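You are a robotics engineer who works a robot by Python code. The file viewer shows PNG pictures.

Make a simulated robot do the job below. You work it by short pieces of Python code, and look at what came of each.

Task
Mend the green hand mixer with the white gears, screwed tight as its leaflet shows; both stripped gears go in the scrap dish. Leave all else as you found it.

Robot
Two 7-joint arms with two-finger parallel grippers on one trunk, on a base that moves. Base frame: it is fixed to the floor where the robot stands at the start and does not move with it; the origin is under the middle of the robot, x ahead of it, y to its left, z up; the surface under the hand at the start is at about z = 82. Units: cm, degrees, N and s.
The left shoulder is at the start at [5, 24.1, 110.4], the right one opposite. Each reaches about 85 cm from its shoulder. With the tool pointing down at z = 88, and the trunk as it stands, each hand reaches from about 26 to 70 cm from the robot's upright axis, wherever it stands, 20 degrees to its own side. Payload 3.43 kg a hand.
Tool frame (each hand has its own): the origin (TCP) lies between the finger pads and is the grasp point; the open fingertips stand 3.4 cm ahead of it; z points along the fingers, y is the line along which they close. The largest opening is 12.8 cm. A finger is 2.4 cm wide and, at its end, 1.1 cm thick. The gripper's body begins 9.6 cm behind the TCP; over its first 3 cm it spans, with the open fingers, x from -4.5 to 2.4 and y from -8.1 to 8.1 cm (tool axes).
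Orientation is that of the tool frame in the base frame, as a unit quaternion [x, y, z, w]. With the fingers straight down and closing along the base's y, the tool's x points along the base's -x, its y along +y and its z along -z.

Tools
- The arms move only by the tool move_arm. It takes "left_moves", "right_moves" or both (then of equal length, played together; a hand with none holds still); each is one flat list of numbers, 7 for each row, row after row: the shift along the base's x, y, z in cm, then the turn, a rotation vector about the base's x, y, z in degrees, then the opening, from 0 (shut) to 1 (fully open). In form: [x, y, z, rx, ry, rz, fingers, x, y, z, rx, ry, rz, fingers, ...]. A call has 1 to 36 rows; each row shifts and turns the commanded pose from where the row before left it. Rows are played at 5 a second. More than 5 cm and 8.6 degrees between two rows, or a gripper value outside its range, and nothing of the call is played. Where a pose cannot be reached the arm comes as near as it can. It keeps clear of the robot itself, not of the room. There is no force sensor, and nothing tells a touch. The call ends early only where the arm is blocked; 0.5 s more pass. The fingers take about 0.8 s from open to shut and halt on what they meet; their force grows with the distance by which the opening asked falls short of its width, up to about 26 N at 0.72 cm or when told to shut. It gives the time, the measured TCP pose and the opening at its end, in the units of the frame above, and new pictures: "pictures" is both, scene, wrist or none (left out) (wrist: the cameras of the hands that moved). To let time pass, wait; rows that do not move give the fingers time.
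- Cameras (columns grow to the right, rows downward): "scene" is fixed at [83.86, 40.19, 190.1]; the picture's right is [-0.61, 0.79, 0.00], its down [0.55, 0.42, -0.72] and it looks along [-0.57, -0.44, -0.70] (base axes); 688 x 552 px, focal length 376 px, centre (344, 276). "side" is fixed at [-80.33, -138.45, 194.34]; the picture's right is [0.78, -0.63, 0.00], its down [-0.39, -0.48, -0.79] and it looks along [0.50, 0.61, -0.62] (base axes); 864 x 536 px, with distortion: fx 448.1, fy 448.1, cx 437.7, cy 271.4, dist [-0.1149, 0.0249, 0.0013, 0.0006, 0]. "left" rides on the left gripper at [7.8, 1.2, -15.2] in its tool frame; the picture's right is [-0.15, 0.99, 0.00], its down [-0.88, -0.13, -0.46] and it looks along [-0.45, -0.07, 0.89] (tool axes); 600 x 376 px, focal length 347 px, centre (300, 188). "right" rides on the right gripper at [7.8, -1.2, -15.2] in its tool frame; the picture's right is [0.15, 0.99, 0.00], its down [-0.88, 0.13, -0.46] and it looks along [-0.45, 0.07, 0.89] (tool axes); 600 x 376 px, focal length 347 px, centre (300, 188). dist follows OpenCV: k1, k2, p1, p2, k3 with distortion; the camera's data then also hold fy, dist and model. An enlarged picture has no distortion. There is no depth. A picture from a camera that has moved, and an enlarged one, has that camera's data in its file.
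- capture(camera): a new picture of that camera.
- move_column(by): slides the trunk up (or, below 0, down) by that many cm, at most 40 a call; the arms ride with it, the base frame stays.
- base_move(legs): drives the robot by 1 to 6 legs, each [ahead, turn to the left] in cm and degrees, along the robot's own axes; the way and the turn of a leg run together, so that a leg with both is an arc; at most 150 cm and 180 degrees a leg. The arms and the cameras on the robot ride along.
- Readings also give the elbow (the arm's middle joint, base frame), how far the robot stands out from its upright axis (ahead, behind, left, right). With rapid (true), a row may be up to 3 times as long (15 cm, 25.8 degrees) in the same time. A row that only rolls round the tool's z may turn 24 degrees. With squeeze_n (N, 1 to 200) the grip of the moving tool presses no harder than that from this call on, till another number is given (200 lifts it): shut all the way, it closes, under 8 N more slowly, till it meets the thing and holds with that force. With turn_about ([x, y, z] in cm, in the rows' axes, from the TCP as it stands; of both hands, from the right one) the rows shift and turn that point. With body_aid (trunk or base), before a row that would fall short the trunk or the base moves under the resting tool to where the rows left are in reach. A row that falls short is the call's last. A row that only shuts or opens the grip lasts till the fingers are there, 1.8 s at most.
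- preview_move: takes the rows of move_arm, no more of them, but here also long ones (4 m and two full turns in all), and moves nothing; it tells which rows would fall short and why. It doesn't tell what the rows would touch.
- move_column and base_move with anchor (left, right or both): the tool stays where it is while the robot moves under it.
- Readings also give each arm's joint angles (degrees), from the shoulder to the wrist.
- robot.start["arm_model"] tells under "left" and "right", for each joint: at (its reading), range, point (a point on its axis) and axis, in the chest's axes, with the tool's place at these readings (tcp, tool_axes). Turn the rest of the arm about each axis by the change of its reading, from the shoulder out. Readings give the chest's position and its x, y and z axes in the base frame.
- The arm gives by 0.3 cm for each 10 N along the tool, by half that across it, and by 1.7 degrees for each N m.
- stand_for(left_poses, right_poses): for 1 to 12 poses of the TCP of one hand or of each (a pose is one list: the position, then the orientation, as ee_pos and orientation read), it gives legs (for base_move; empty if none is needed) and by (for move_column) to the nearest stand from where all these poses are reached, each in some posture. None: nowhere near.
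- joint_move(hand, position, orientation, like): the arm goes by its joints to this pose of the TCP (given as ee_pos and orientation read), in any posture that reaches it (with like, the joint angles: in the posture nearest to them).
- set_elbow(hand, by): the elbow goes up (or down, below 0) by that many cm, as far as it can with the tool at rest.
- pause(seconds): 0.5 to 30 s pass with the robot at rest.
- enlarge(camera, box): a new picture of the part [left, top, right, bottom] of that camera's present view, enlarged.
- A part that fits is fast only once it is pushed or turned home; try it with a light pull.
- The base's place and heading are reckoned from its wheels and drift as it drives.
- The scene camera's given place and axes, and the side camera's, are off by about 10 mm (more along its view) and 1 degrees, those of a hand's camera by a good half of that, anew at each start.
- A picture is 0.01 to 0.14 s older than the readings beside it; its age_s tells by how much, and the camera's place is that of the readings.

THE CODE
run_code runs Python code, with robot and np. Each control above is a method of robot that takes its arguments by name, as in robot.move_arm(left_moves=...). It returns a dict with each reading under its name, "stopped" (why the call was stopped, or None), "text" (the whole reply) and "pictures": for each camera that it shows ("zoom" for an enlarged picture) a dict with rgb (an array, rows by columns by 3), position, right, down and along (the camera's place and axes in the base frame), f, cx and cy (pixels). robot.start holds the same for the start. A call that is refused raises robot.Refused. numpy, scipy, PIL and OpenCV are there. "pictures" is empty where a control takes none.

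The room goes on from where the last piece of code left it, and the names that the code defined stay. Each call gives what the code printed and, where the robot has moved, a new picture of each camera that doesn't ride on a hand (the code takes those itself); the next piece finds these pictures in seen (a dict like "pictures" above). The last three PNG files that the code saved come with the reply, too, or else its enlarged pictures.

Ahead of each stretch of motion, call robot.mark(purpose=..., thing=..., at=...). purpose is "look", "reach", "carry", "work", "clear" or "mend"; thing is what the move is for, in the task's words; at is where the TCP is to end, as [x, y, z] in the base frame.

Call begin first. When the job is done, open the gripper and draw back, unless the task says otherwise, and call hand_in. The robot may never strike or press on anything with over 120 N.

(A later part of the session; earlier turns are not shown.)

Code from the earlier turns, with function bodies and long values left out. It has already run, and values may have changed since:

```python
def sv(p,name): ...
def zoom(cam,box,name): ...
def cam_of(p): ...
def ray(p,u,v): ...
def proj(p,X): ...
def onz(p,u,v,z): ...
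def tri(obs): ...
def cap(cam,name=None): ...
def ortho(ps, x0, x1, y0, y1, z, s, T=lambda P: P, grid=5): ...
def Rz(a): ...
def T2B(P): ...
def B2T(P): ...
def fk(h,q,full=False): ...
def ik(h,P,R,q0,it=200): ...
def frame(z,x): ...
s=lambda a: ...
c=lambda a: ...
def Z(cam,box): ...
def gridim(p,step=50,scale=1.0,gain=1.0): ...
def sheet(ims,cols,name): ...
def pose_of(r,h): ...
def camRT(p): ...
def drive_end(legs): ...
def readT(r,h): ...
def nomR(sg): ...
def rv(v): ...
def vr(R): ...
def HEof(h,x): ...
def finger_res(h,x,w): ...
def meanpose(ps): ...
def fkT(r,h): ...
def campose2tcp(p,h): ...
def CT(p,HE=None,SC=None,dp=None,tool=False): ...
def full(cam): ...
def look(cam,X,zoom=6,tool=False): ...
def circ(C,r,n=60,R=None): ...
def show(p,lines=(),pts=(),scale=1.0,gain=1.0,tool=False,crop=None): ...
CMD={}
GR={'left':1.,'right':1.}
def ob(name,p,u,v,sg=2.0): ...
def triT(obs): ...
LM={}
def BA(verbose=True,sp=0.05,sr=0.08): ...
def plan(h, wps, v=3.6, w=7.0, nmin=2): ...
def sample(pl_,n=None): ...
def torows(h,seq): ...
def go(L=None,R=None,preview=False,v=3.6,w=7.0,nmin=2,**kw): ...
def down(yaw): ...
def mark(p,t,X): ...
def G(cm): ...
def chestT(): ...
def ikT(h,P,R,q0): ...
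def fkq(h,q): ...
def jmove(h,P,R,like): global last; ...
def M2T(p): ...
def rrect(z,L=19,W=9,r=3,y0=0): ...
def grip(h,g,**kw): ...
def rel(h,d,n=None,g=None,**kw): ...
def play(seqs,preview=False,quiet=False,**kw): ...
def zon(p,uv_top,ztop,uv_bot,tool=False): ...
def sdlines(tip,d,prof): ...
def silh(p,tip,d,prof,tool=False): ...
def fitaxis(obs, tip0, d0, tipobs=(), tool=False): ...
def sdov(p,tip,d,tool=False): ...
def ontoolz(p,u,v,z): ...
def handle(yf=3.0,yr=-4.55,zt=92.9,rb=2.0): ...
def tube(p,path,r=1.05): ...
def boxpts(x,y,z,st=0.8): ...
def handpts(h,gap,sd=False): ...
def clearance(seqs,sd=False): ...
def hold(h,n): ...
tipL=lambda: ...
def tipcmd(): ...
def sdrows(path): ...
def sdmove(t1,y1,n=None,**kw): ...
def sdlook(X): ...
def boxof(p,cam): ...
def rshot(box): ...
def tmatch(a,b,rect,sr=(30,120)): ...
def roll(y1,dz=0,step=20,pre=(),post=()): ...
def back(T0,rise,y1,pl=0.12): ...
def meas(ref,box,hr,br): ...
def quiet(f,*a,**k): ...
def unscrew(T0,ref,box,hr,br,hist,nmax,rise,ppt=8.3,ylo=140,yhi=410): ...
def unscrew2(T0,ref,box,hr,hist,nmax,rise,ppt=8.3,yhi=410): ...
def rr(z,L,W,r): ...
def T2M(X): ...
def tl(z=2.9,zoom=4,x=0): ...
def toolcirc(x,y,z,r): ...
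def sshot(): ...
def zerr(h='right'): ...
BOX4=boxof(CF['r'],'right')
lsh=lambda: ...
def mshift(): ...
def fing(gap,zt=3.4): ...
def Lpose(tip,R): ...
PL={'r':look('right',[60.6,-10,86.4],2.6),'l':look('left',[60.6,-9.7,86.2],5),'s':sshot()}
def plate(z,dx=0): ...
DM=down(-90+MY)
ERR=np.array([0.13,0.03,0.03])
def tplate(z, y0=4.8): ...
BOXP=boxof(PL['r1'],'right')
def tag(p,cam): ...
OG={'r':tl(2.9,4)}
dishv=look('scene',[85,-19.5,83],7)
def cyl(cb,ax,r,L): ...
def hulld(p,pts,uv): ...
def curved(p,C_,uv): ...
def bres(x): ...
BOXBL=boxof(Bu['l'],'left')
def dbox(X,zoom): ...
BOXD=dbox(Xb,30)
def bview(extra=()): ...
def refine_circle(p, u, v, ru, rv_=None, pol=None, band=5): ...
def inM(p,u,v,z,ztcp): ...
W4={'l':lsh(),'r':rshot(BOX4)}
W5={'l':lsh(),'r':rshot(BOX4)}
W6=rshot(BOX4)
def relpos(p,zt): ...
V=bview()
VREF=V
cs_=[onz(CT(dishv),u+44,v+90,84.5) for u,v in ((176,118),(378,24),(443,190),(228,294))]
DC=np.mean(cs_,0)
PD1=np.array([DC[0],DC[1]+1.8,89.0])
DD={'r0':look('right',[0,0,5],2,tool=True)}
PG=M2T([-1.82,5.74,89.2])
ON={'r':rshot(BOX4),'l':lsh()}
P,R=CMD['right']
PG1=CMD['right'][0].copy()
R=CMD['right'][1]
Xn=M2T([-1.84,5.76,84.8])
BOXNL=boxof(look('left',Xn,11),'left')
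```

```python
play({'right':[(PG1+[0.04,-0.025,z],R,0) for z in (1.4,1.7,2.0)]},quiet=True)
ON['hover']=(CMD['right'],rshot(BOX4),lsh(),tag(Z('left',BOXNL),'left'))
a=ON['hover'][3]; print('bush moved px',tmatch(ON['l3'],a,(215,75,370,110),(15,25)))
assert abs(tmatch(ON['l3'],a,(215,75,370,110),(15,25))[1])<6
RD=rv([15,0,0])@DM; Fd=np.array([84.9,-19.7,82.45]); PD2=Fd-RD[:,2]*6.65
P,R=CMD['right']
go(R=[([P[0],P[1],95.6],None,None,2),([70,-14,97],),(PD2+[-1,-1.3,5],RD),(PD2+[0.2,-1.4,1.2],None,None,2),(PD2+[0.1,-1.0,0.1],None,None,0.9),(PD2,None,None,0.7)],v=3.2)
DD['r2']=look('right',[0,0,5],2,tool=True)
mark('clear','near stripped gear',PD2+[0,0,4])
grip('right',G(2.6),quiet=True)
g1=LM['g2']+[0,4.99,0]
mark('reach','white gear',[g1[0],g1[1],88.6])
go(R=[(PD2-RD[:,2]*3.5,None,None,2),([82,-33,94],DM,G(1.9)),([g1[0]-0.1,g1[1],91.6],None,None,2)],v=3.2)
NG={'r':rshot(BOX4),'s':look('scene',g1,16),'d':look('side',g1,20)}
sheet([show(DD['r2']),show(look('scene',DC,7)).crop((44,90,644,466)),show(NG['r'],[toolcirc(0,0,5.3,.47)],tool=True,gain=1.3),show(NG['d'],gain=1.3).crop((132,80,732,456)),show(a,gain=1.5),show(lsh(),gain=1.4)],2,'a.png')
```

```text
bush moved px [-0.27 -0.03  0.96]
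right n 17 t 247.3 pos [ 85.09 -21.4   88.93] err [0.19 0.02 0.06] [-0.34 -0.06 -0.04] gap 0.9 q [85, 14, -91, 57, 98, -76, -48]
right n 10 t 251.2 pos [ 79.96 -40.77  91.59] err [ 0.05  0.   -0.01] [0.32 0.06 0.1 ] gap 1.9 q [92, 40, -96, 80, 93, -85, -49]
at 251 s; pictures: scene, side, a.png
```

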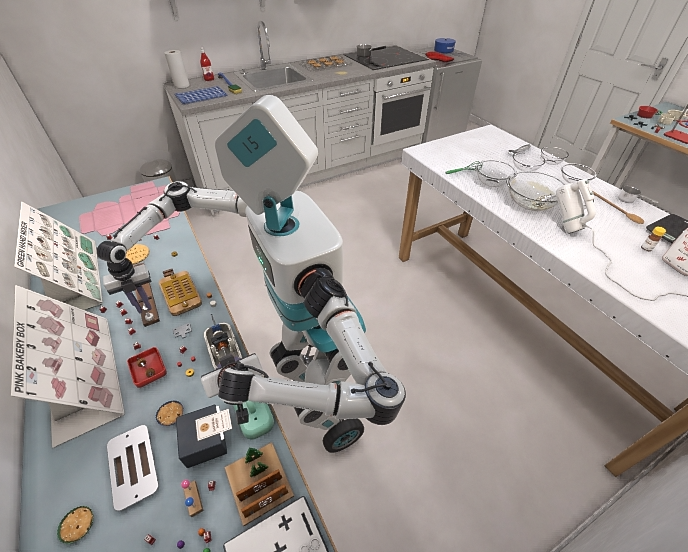

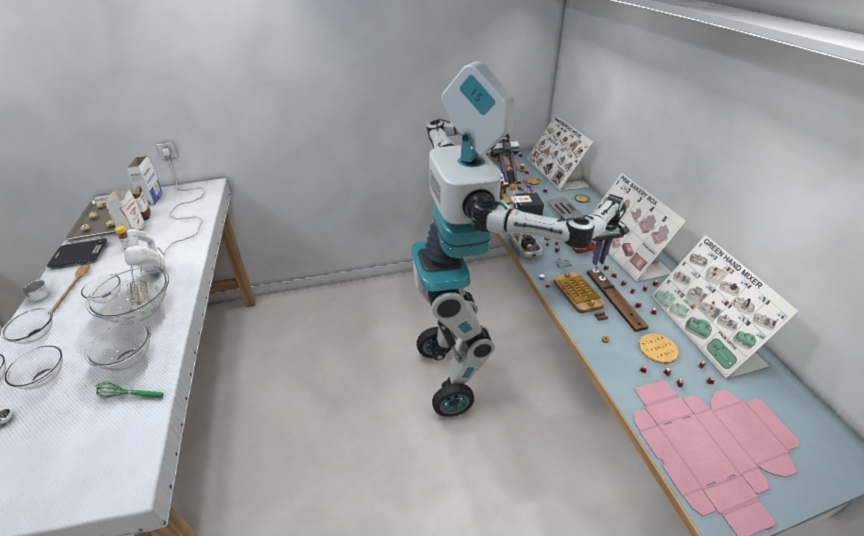

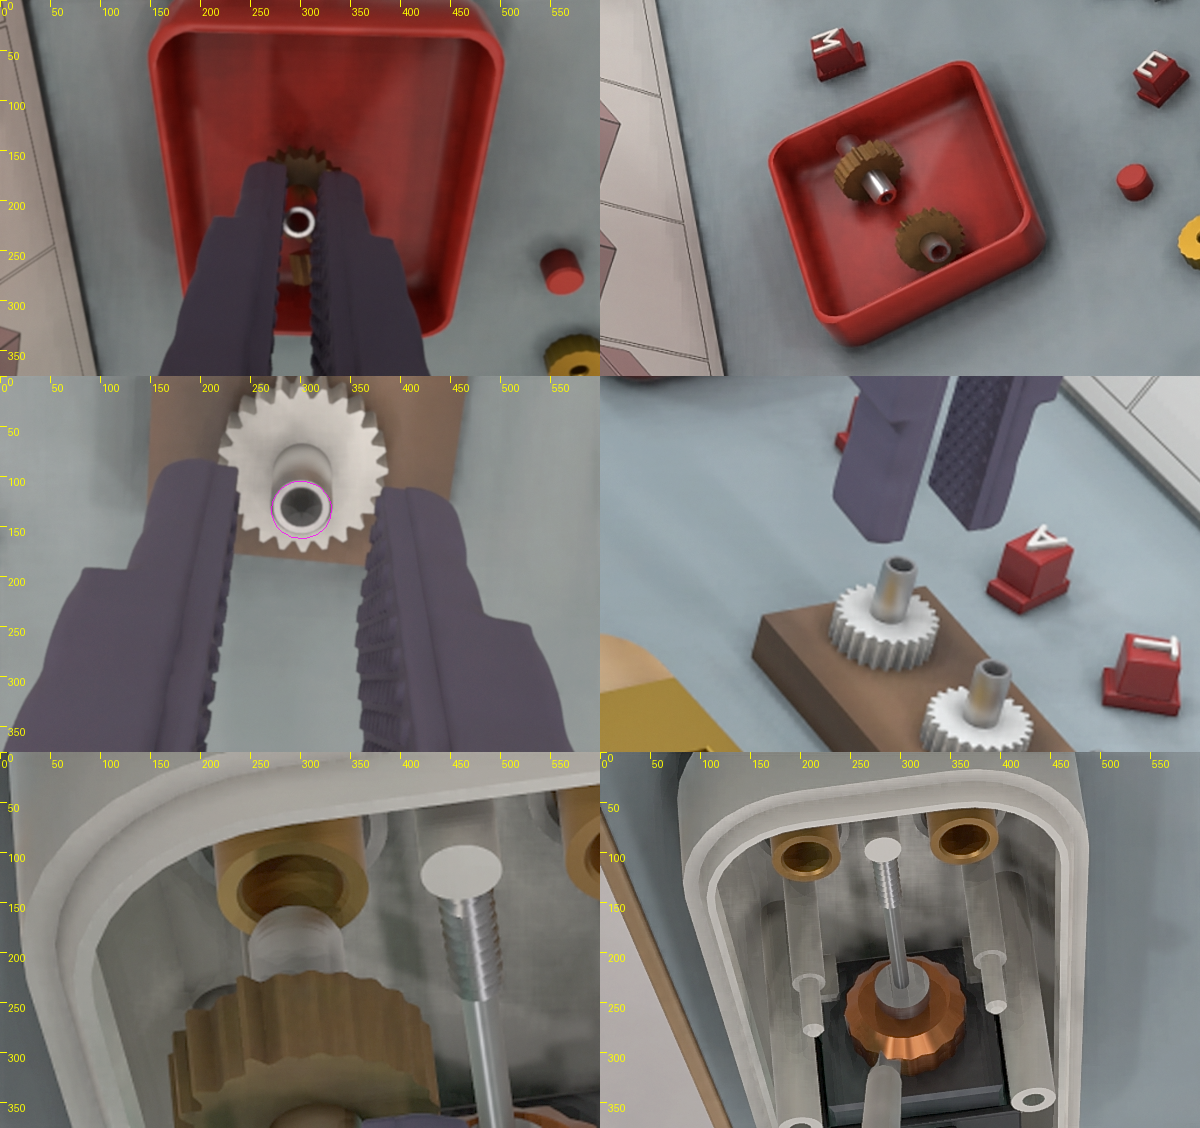

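```python
P,R=CMD['right']
play({'right':[(P+[0,-0.02,-z],R,G(1.6)) for z in (0.8,1.8,2.6,3.0)]})
NG['r1']=rshot(BOX4); print(refine_circle(NG['r1'],298,207,32,30))
grip('right',0); NG['r2']=rshot(BOX4); P=CMD['right'][0]
PH1=OG['hover'][0][0]+[0,0,0.13]
mark('carry','white gear',PH1-[0,0,2])
play({'right':[(P+[0.03,0,z],R,0) for z in (0.2,0.6,1.2,2.0)]})
NG['r3']=rshot(BOX4); NG['d']=look('side',g1+[0,0,0.5],20)
sheet([show(NG['r1'],[toolcirc(0,0,2.3,.47)],tool=True,gain=1.3),show(NG['r2'],[toolcirc(0,0,2.3,.47),toolcirc(0,0,4.03,1.55)],tool=True,gain=1.3),show(NG['r3'],[toolcirc(0,0,2.3,.47),toolcirc(0,0,4.03,1.55)],tool=True,gain=1.3),show(NG['d'],gain=1.3).crop((132,80,732,456))],2,'a.png')
```

```text
right n 4 t 252.4 pos [ 80.19 -40.79  88.63] err [0.28 0.   0.03] [0.29 0.22 0.1 ] gap 1.59 q [89, 39, -97, 80, 91, -82, -49]
(array([298.8, 205.8]), array([60. , 67.4]))
right n 1 t 253.1 pos [ 80.16 -40.78  88.62] err [0.25 0.01 0.02] [ 0.06 -0.32 -0.06] gap 0.9 q [89, 39, -97, 80, 91, -82, -49]
right n 4 t 254.3 pos [ 80.05 -40.58  90.58] err [ 0.11  0.22 -0.02] [ 0.06 -0.32 -0.06] gap 0.89 q [91, 40, -96, 81, 91, -84, -48]
at 254 s; pictures: scene, side, a.png
```

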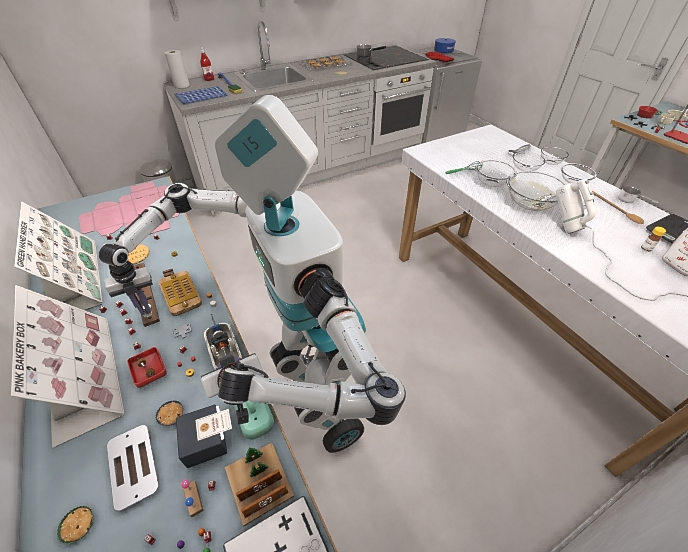

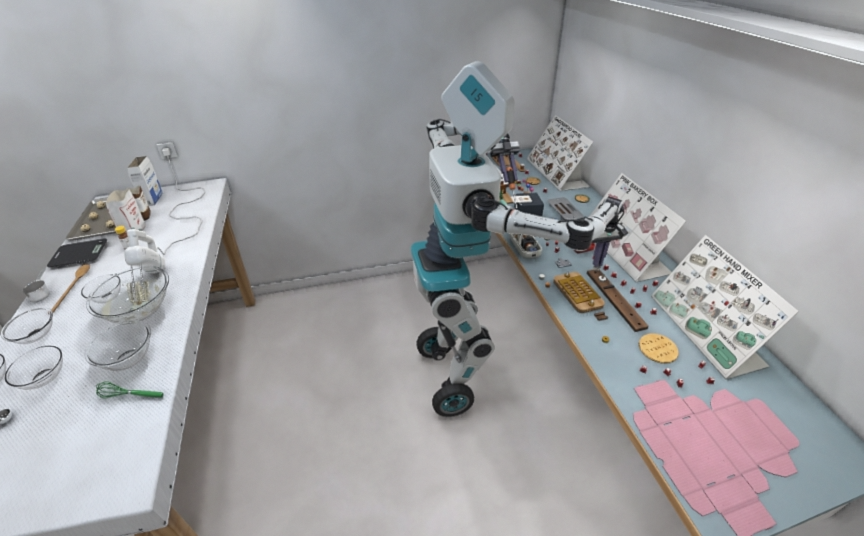

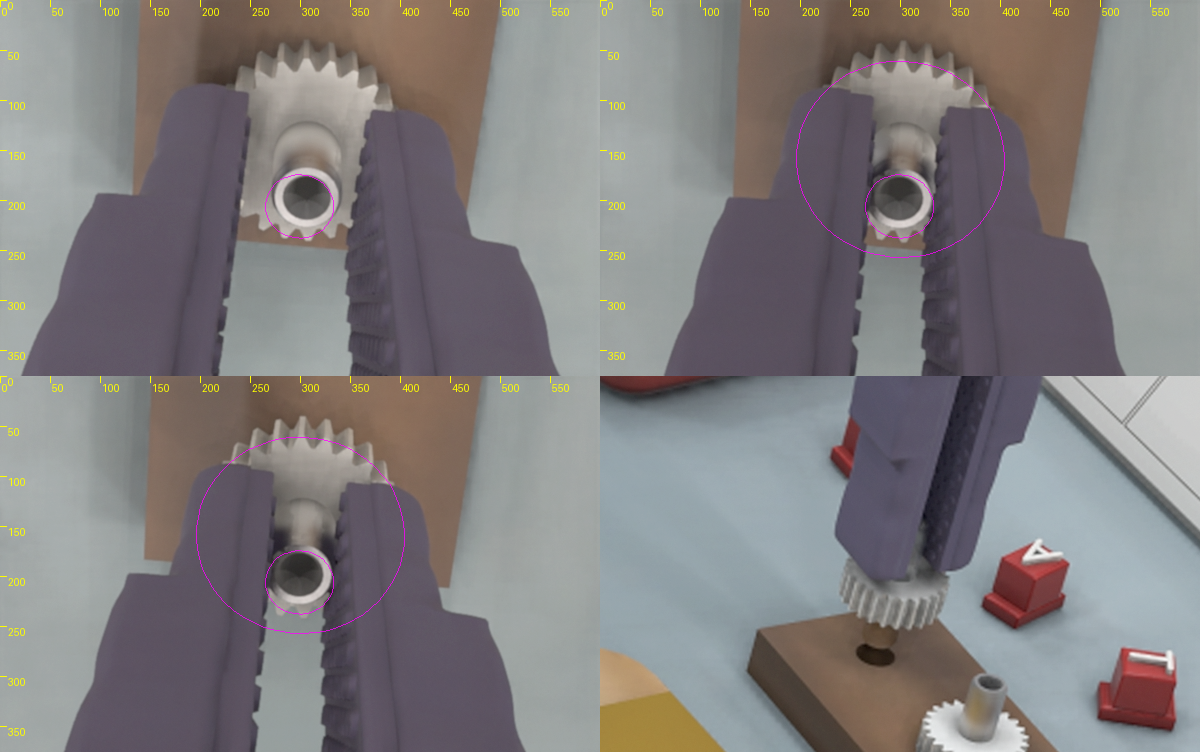

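```python
PH1=OG['hover'][0][0]+[-0.03,0.2,0.15]
P,R=CMD['right']
go(R=[(P+[-0.5,1,3.5],None,None,2.2),([72,-22,97.5],),(PH1+[0.8,-0.8,5],),(PH1+[0,0,2],None,None,1.6),(PH1,None,None,0.9)],v=3.4)
V={'l':tag(Z('left',BOXBL),'left'),'d':tag(Z('side',BOXD),'side'),'r':rshot(BOX4)}
sheet([show(VREF['l'],gain=1.5),show(V['l'],gain=1.5),show(VREF['d'],gain=1.5,scale=2).crop((580,350,1180,726)),show(V['d'],gain=1.5,scale=2).crop((580,350,1180,726)),show(OG['hover'][1],gain=1.4),show(V['r'],gain=1.4)],2,'a.png')
```

```text
right n 17 t 258.1 pos [62.65 -8.99 91.22] err [ 0.2  -0.01  0.05] [ 0.22  0.13 -0.06] gap 0.89 q [93, 1, -97, 96, 92, -83, 5]
at 258 s; pictures: scene, side, a.png
```

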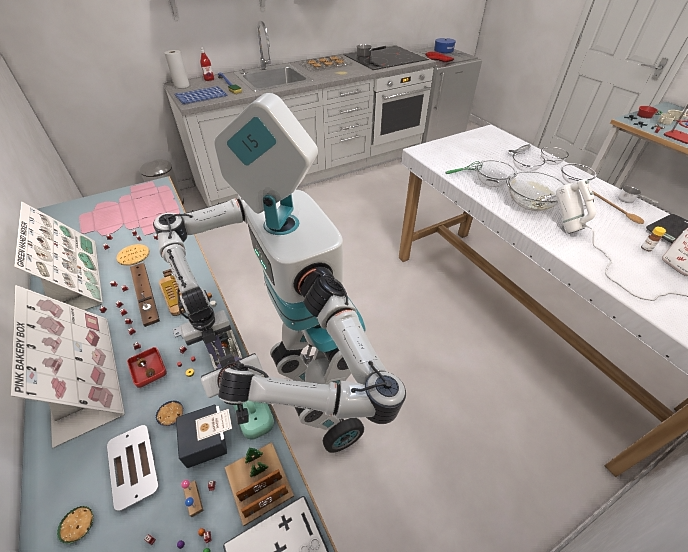

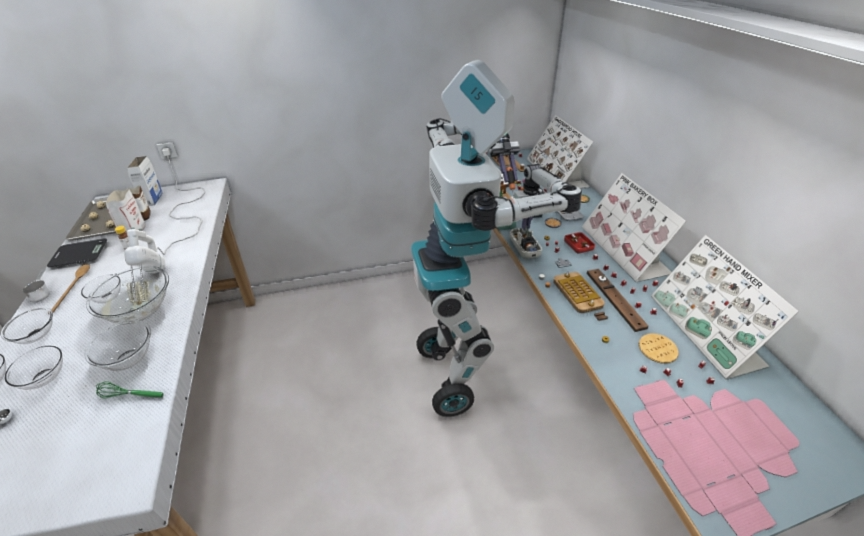

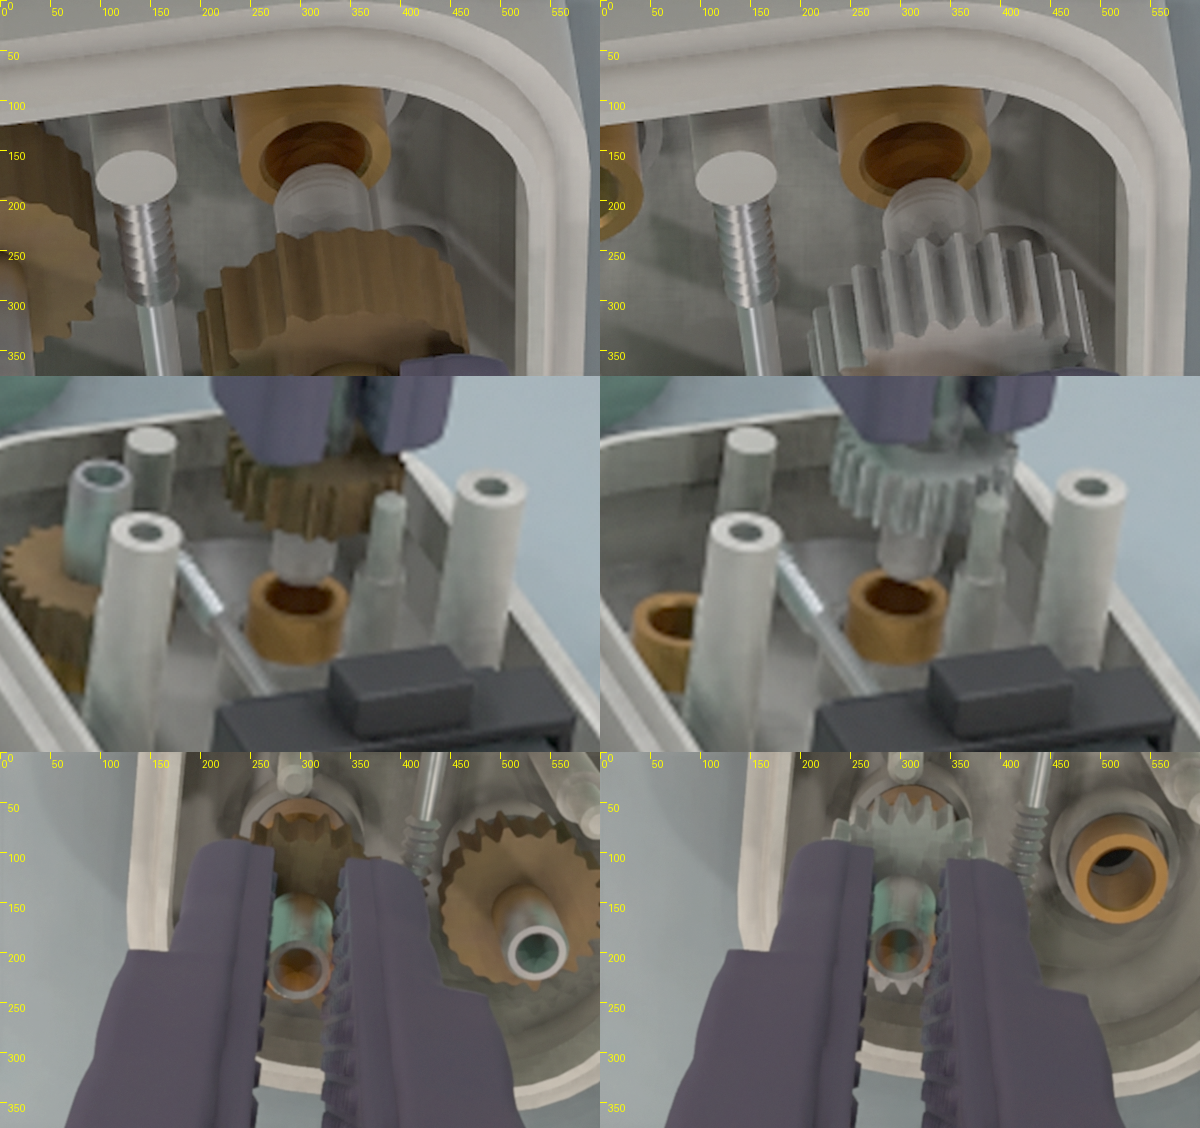

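```python
def dsolve(X,obs):
    A_=[];b=[]
    for p,du,dv,w in obs:
        cm=CT(p); J=np.stack([(proj(cm,X+e*0.01)-proj(cm,X))/0.01 for e in np.eye(3)],1); A_.append(J*w); b+=[du*w,dv*w]
    A_=np.vstack(A_); d,*_=np.linalg.lstsq(A_,np.array(b),rcond=None); return d,A_@d-b
d,e=dsolve(M2T([1.84,5.76,84.7]),[(V['l'],9,15,1),(V['d'],3.5,-1.5,1.5)]); print(d,e)
P,R=CMD['right']; P=P-[d[0],d[1],0]
play({'right':[(P+[0,0,-z],R,0) for z in (0.1,0.3,0.5,0.62+d[2]*0.5)]})
V={'l':tag(Z('left',BOXBL),'left'),'d':tag(Z('side',BOXD),'side')}; print(zerr())
sheet([show(V['l'],gain=1.5),show(V['d'],gain=1.5,scale=2).crop((580,350,1180,726))],2,'a.png')
```

```text
[ 0.07 -0.11  0.12] [-0.22 -0.06  0.45 -0.12]
right n 4 t 259.2 pos [62.42 -8.73 90.62] err [0.04 0.14 0.13] [ 0.16  0.03 -0.06] gap 0.89 q [92, 1, -97, 96, 92, -82, 5]
0.09922294017060551
at 259 s; pictures: scene, side, a.png
```

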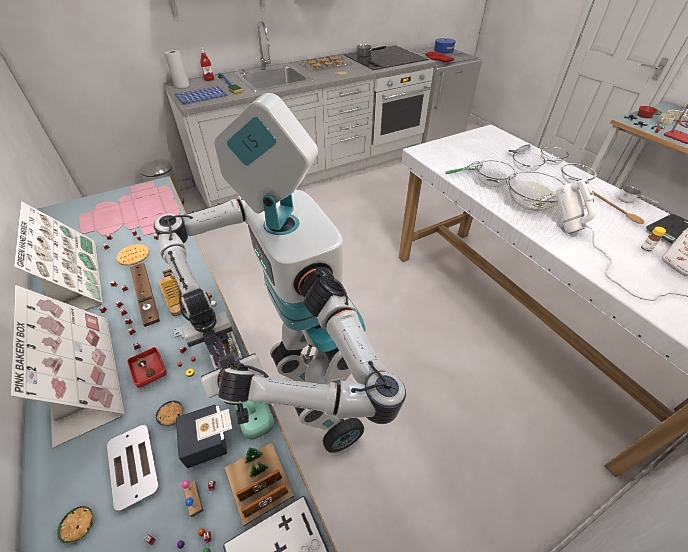

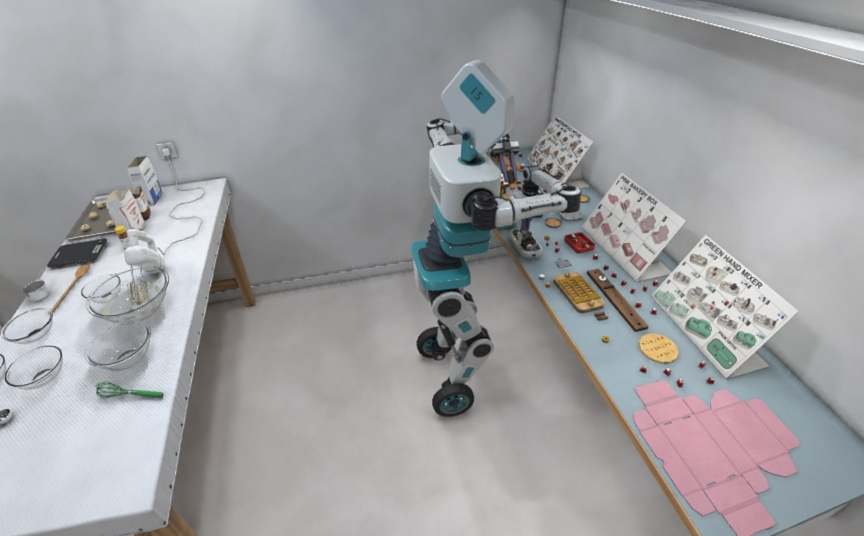

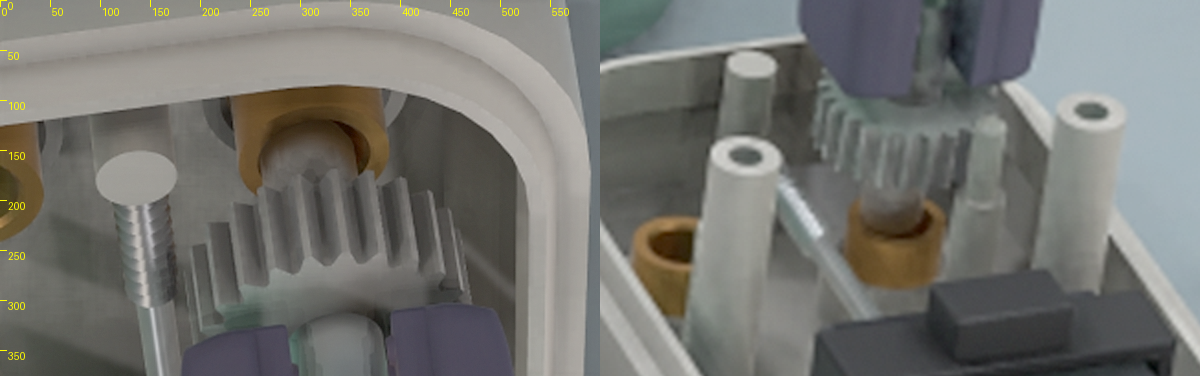

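```python
def lower(dxy,dzs,h='right',lim=0.3):
    P,R=CMD[h]; P=P+[dxy[0],dxy[1],0]
    for dz in dzs:
        n=max(2,int(np.ceil(dz/0.25)))
        play({h:[(P+[0,0,-dz*(i+1)/n],R,GR[h]) for i in range(n)]},quiet=True); P=CMD[h][0]; e=zerr(h); print('z %.2f zerr %.2f'%(P[2],e))
        if e>lim: return False
    return True
ok=lower([0.04,-0.04],[0.45,0.9])
V={'l':lsh(),'r':rshot(BOX4)}
sheet([show(V['l'],gain=1.4),show(W4['l'],gain=1.4)],2,'a.png')
```

```text
z 90.04 zerr 0.09
z 89.14 zerr 0.10
at 261 s; pictures: scene, side, a.png
```

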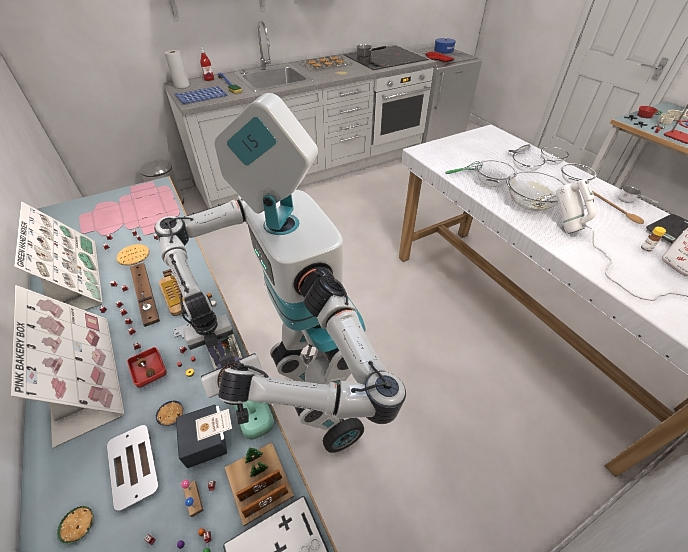

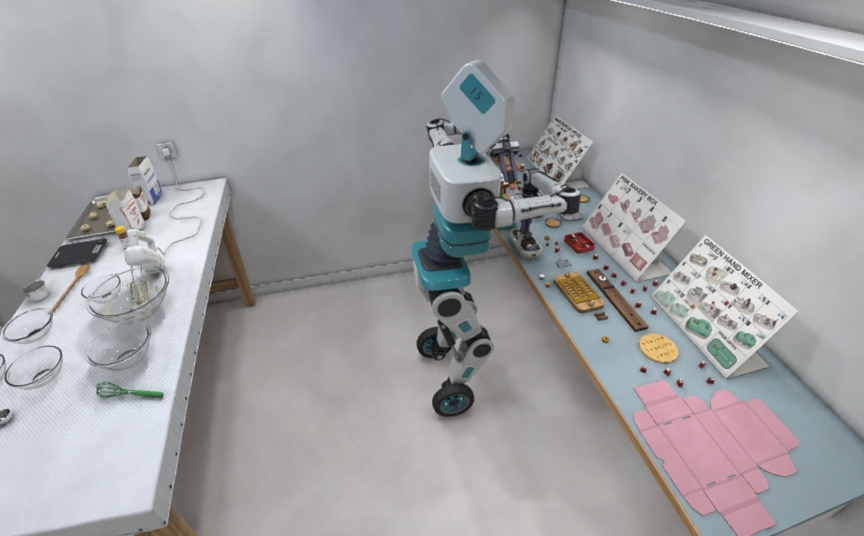

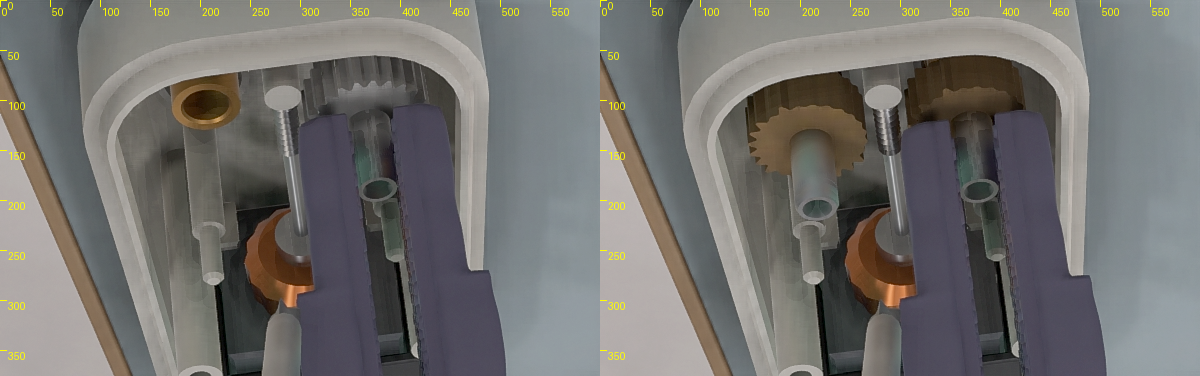

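```python
lower([0,0],[0.15]); NG['seat']=CMD['right']
mark('clear','white gear',CMD['right'][0]+[0,0,4])
grip('right',G(1.4),quiet=True); NG['lrel']=lsh()
P,R=CMD['right']; g2=LM['g2']
mark('reach','second white gear',[g2[0],g2[1],88.6])
go(R=[(P+[0,0,3.5],None,None,1.6),([68,-17,95.5],None,G(1.9)),([78.5,-42,94.5],),([g2[0]-0.15,g2[1],91.6],None,None,2),([g2[0]-0.15,g2[1]-0.03,88.6],None,G(1.6),1.1)],v=3.6)
N2={'r1':rshot(BOX4)}
sheet([show(N2['r1'],[toolcirc(0,0,2.3,.47)],tool=True,gain=1.3),show(lsh(),gain=1.4)],2,'a.png')
```

```text
z 88.99 zerr 0.18
right n 19 t 266.8 pos [ 80.12 -45.45  88.73] err [0.26 0.34 0.13] [-0.03  0.16  0.19] gap 1.61 q [89, 44, -96, 78, 91, -83, -55]
at 267 s; pictures: scene, side, a.png
```

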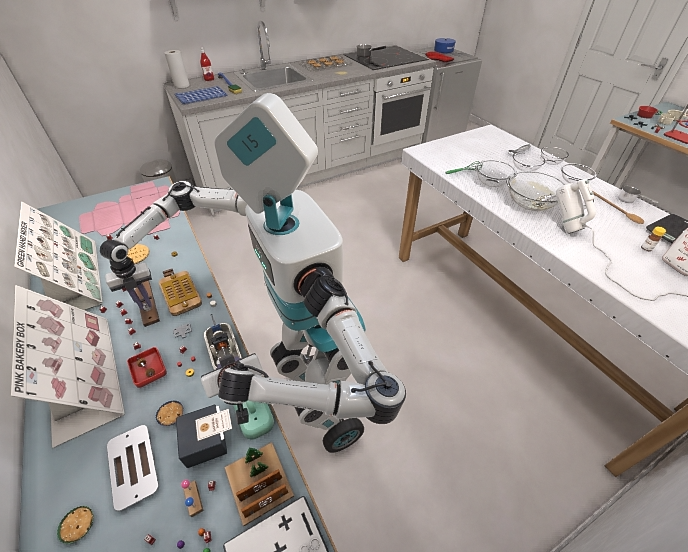

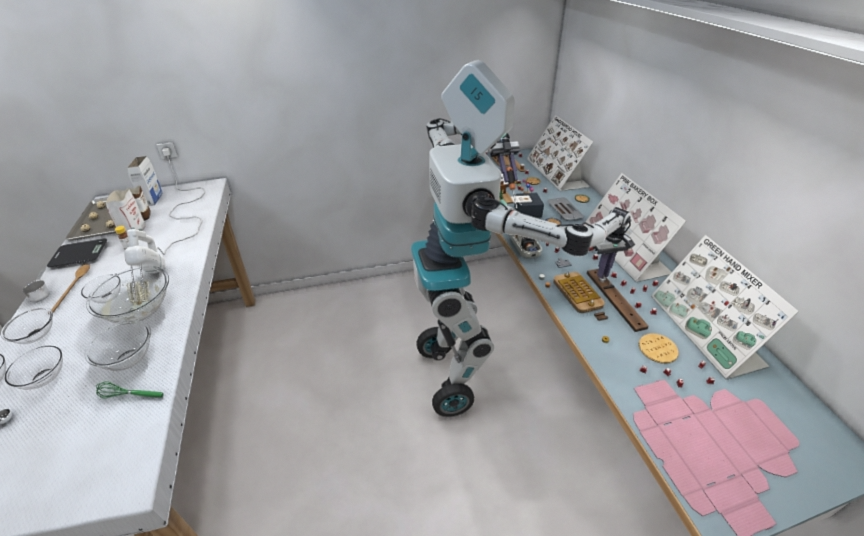

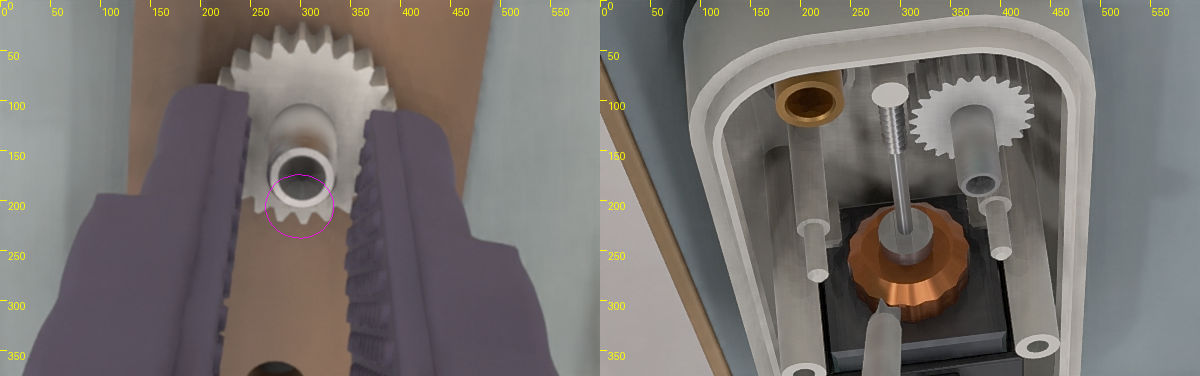

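```python
print('shift at release',tmatch(W4['l'],NG['lrel'],(90,10,260,110),(20,10)),'now',tmatch(W4['l'],lsh(),(90,10,160,200),(20,10)))
P,R=CMD['right']; P=P+[-0.03,-0.3,-0.05]
play({'right':[(P+[0,0.1,0],R,G(1.6)),(P,R,G(1.4))]}); N2['r1']=rshot(BOX4)
grip('right',0); N2['r2']=rshot(BOX4)
PH2=ON['hover'][0][0].copy()
mark('carry','second white gear',PH2-[0,0,2])
play({'right':[(P+[0.03,0,z],R,0) for z in (0.2,0.6,1.2,2.0)]})
N2['r3']=rshot(BOX4)
sheet([show(N2[k],[toolcirc(0,0,2.3,.47),toolcirc(0,0,4.03,1.47)],tool=True,gain=1.3) for k in ('r1','r3')],2,'a.png')
```

```text
shift at release [ 6.22 -2.    0.93] now [ 5.72 -1.83  0.9 ]
right n 2 t 268.0 pos [ 80.13 -46.03  88.65] err [0.3  0.06 0.1 ] [0.06 0.09 0.1 ] gap 1.4 q [88, 44, -96, 78, 91, -82, -56]
right n 1 t 268.6 pos [ 80.14 -46.04  88.65] err [0.3  0.06 0.1 ] [0.06 0.09 0.1 ] gap 0.89 q [88, 44, -96, 78, 91, -82, -56]
right n 4 t 269.9 pos [ 80.03 -45.98  90.76] err [0.17 0.12 0.21] [0.06 0.09 0.1 ] gap 0.89 q [90, 45, -95, 79, 91, -85, -56]
at 270 s; pictures: scene, side, a.png
```

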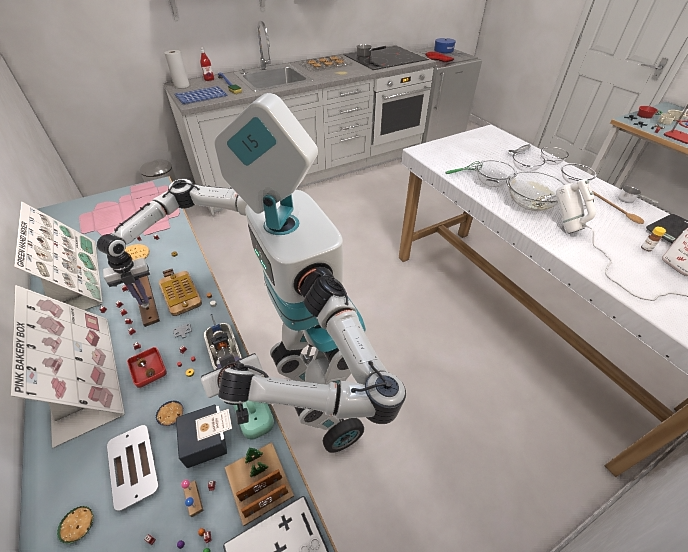

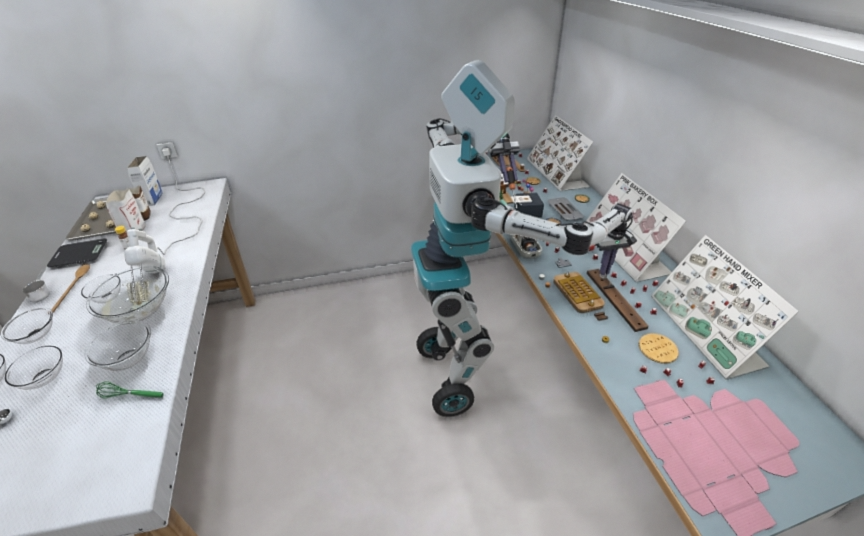

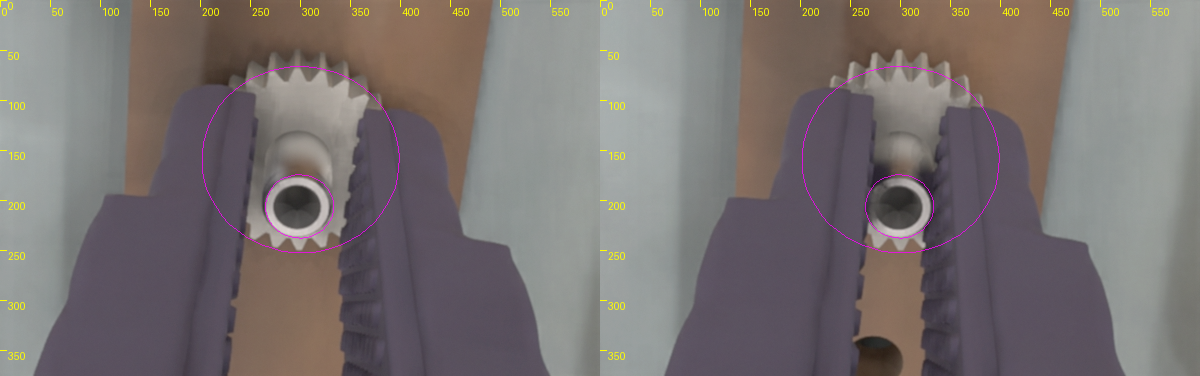

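```python
PH2=ON['hover'][0][0]+[0.08,0.08,0.05]
P,R=CMD['right']
go(R=[(P+[-0.5,1,3.5],None,None,2.2),([70,-24,98],),(PH2+[1.0,-1.0,5.5],),(PH2+[0,0,2],None,None,1.6),(PH2,None,None,0.9)],v=3.4)
V={'l':tag(Z('left',BOXNL),'left'),'d':tag(Z('side',BOXD),'side'),'r':rshot(BOX4)}
sheet([show(ON['hover'][3],gain=1.5),show(V['l'],gain=1.5),show(ON['hover'][1],gain=1.4),show(V['r'],gain=1.4),show(V['d'],gain=1.5,scale=2).crop((480,350,1080,726))],2,'a.png')
```

```text
right n 19 t 273.9 pos [58.99 -8.81 91.24] err [0.12 0.06 0.02] [0.06 0.09 0.1 ] gap 0.89 q [94, 1, -96, 102, 93, -83, 11]
at 274 s; pictures: scene, side, a.png
```

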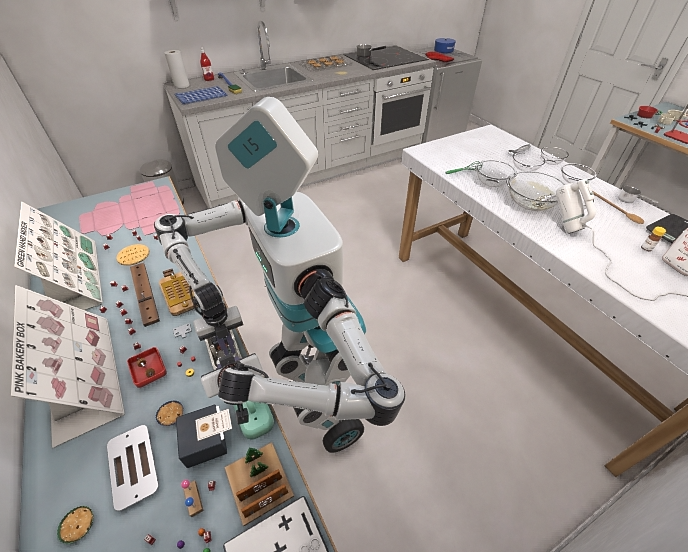

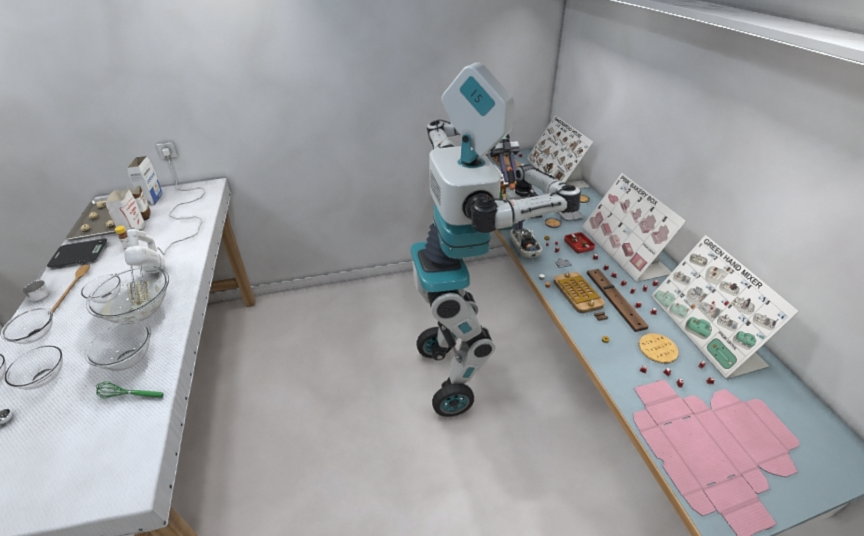

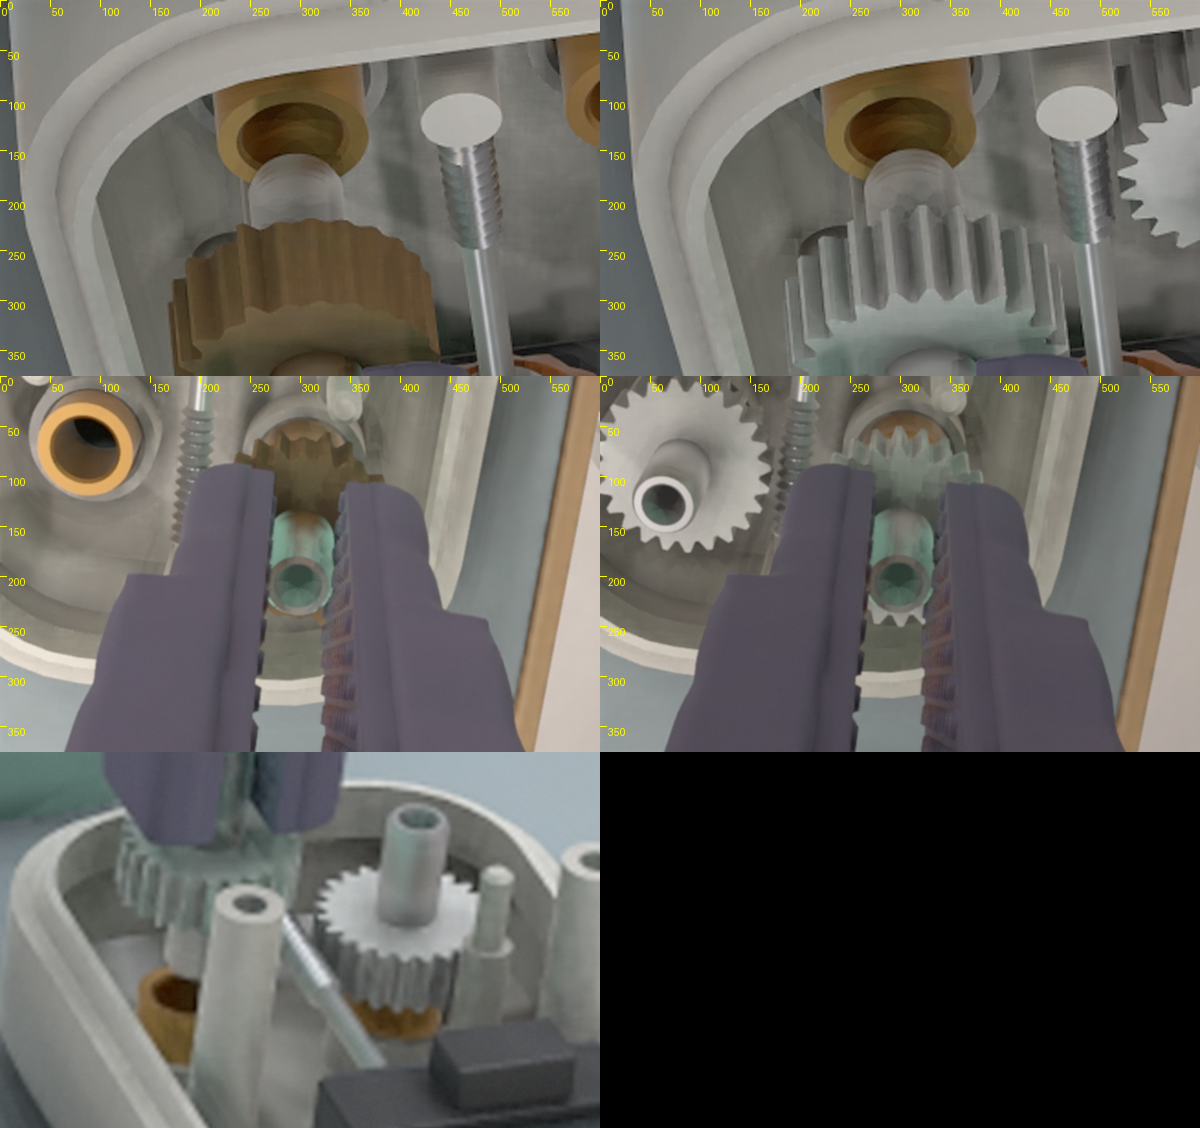

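```python
ok=lower([-0.05,-0.06],[0.65,0.5]); V1=tag(Z('left',BOXNL),'left')
if ok: ok=lower([0,0],[0.95])
sheet([show(V1,gain=1.5),show(lsh(),gain=1.4)],2,'a.png')
```

```text
z 90.57 zerr 0.02
z 90.07 zerr -0.03
z 89.12 zerr 0.19
at 277 s; pictures: scene, side, a.png
```

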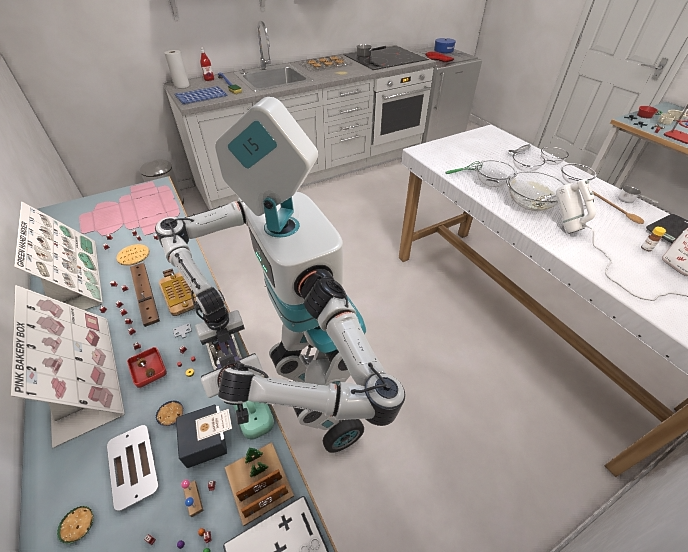

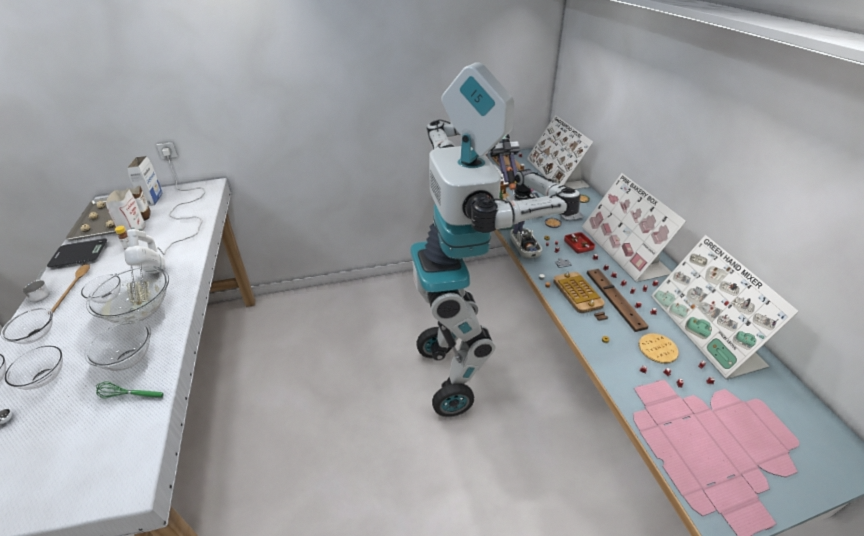

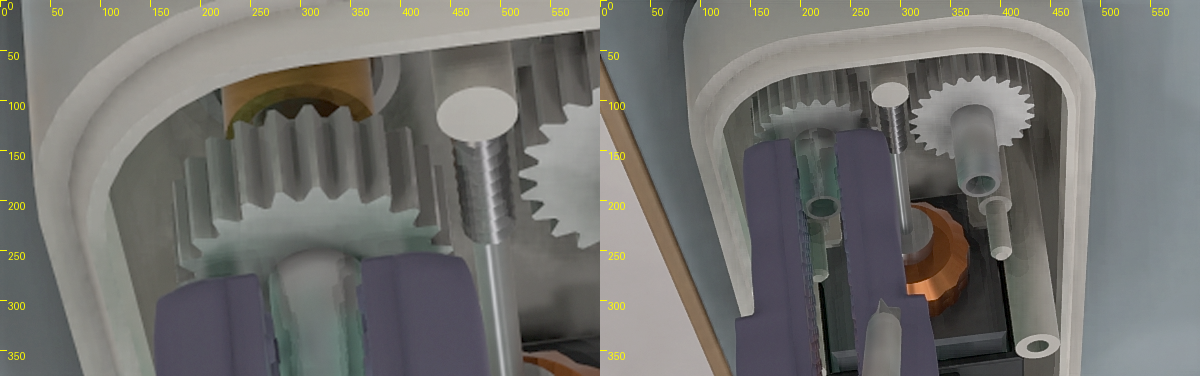

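```python
lower([0,0],[0.08])
mark('clear','second white gear',CMD['right'][0]+[0,0,4])
grip('right',G(1.25),quiet=True)
P,R=CMD['right']; Pp,Rp=PL['park']
mark('reach','plate',Pp)
go(R=[(P+[0,0,3.3],None,None,1.4),([65,-16,95],None,G(3)),(Pp+[-0.3,1.5,5.5],Rp,G(6.7)),(Pp+[0,0,1.3],None,None,1.8),(Pp+[0,0,0.02],None,None,0.6)],v=3.4)
PL['rq']=rshot(BOXP); print(zerr(),tmatch(PL['rp1'],PL['rq'],(190,95,420,320),(25,25)))
GN={'l':lsh()}
sheet([show(PL['rq'],gain=1.3),show(GN['l'],gain=1.4)],2,'a.png')
```

```text
z 89.04 zerr 0.27
right n 15 t 281.2 pos [ 70.99 -30.28  85.51] err [0.12 0.25 0.04] [ 0.13 -0.22  0.25] gap 6.7 q [88, 35, -100, 102, 86, -79, -23]
0.0015246313279106971 [-0.69 -5.28  1.  ]
at 281 s; pictures: scene, side, a.png
```

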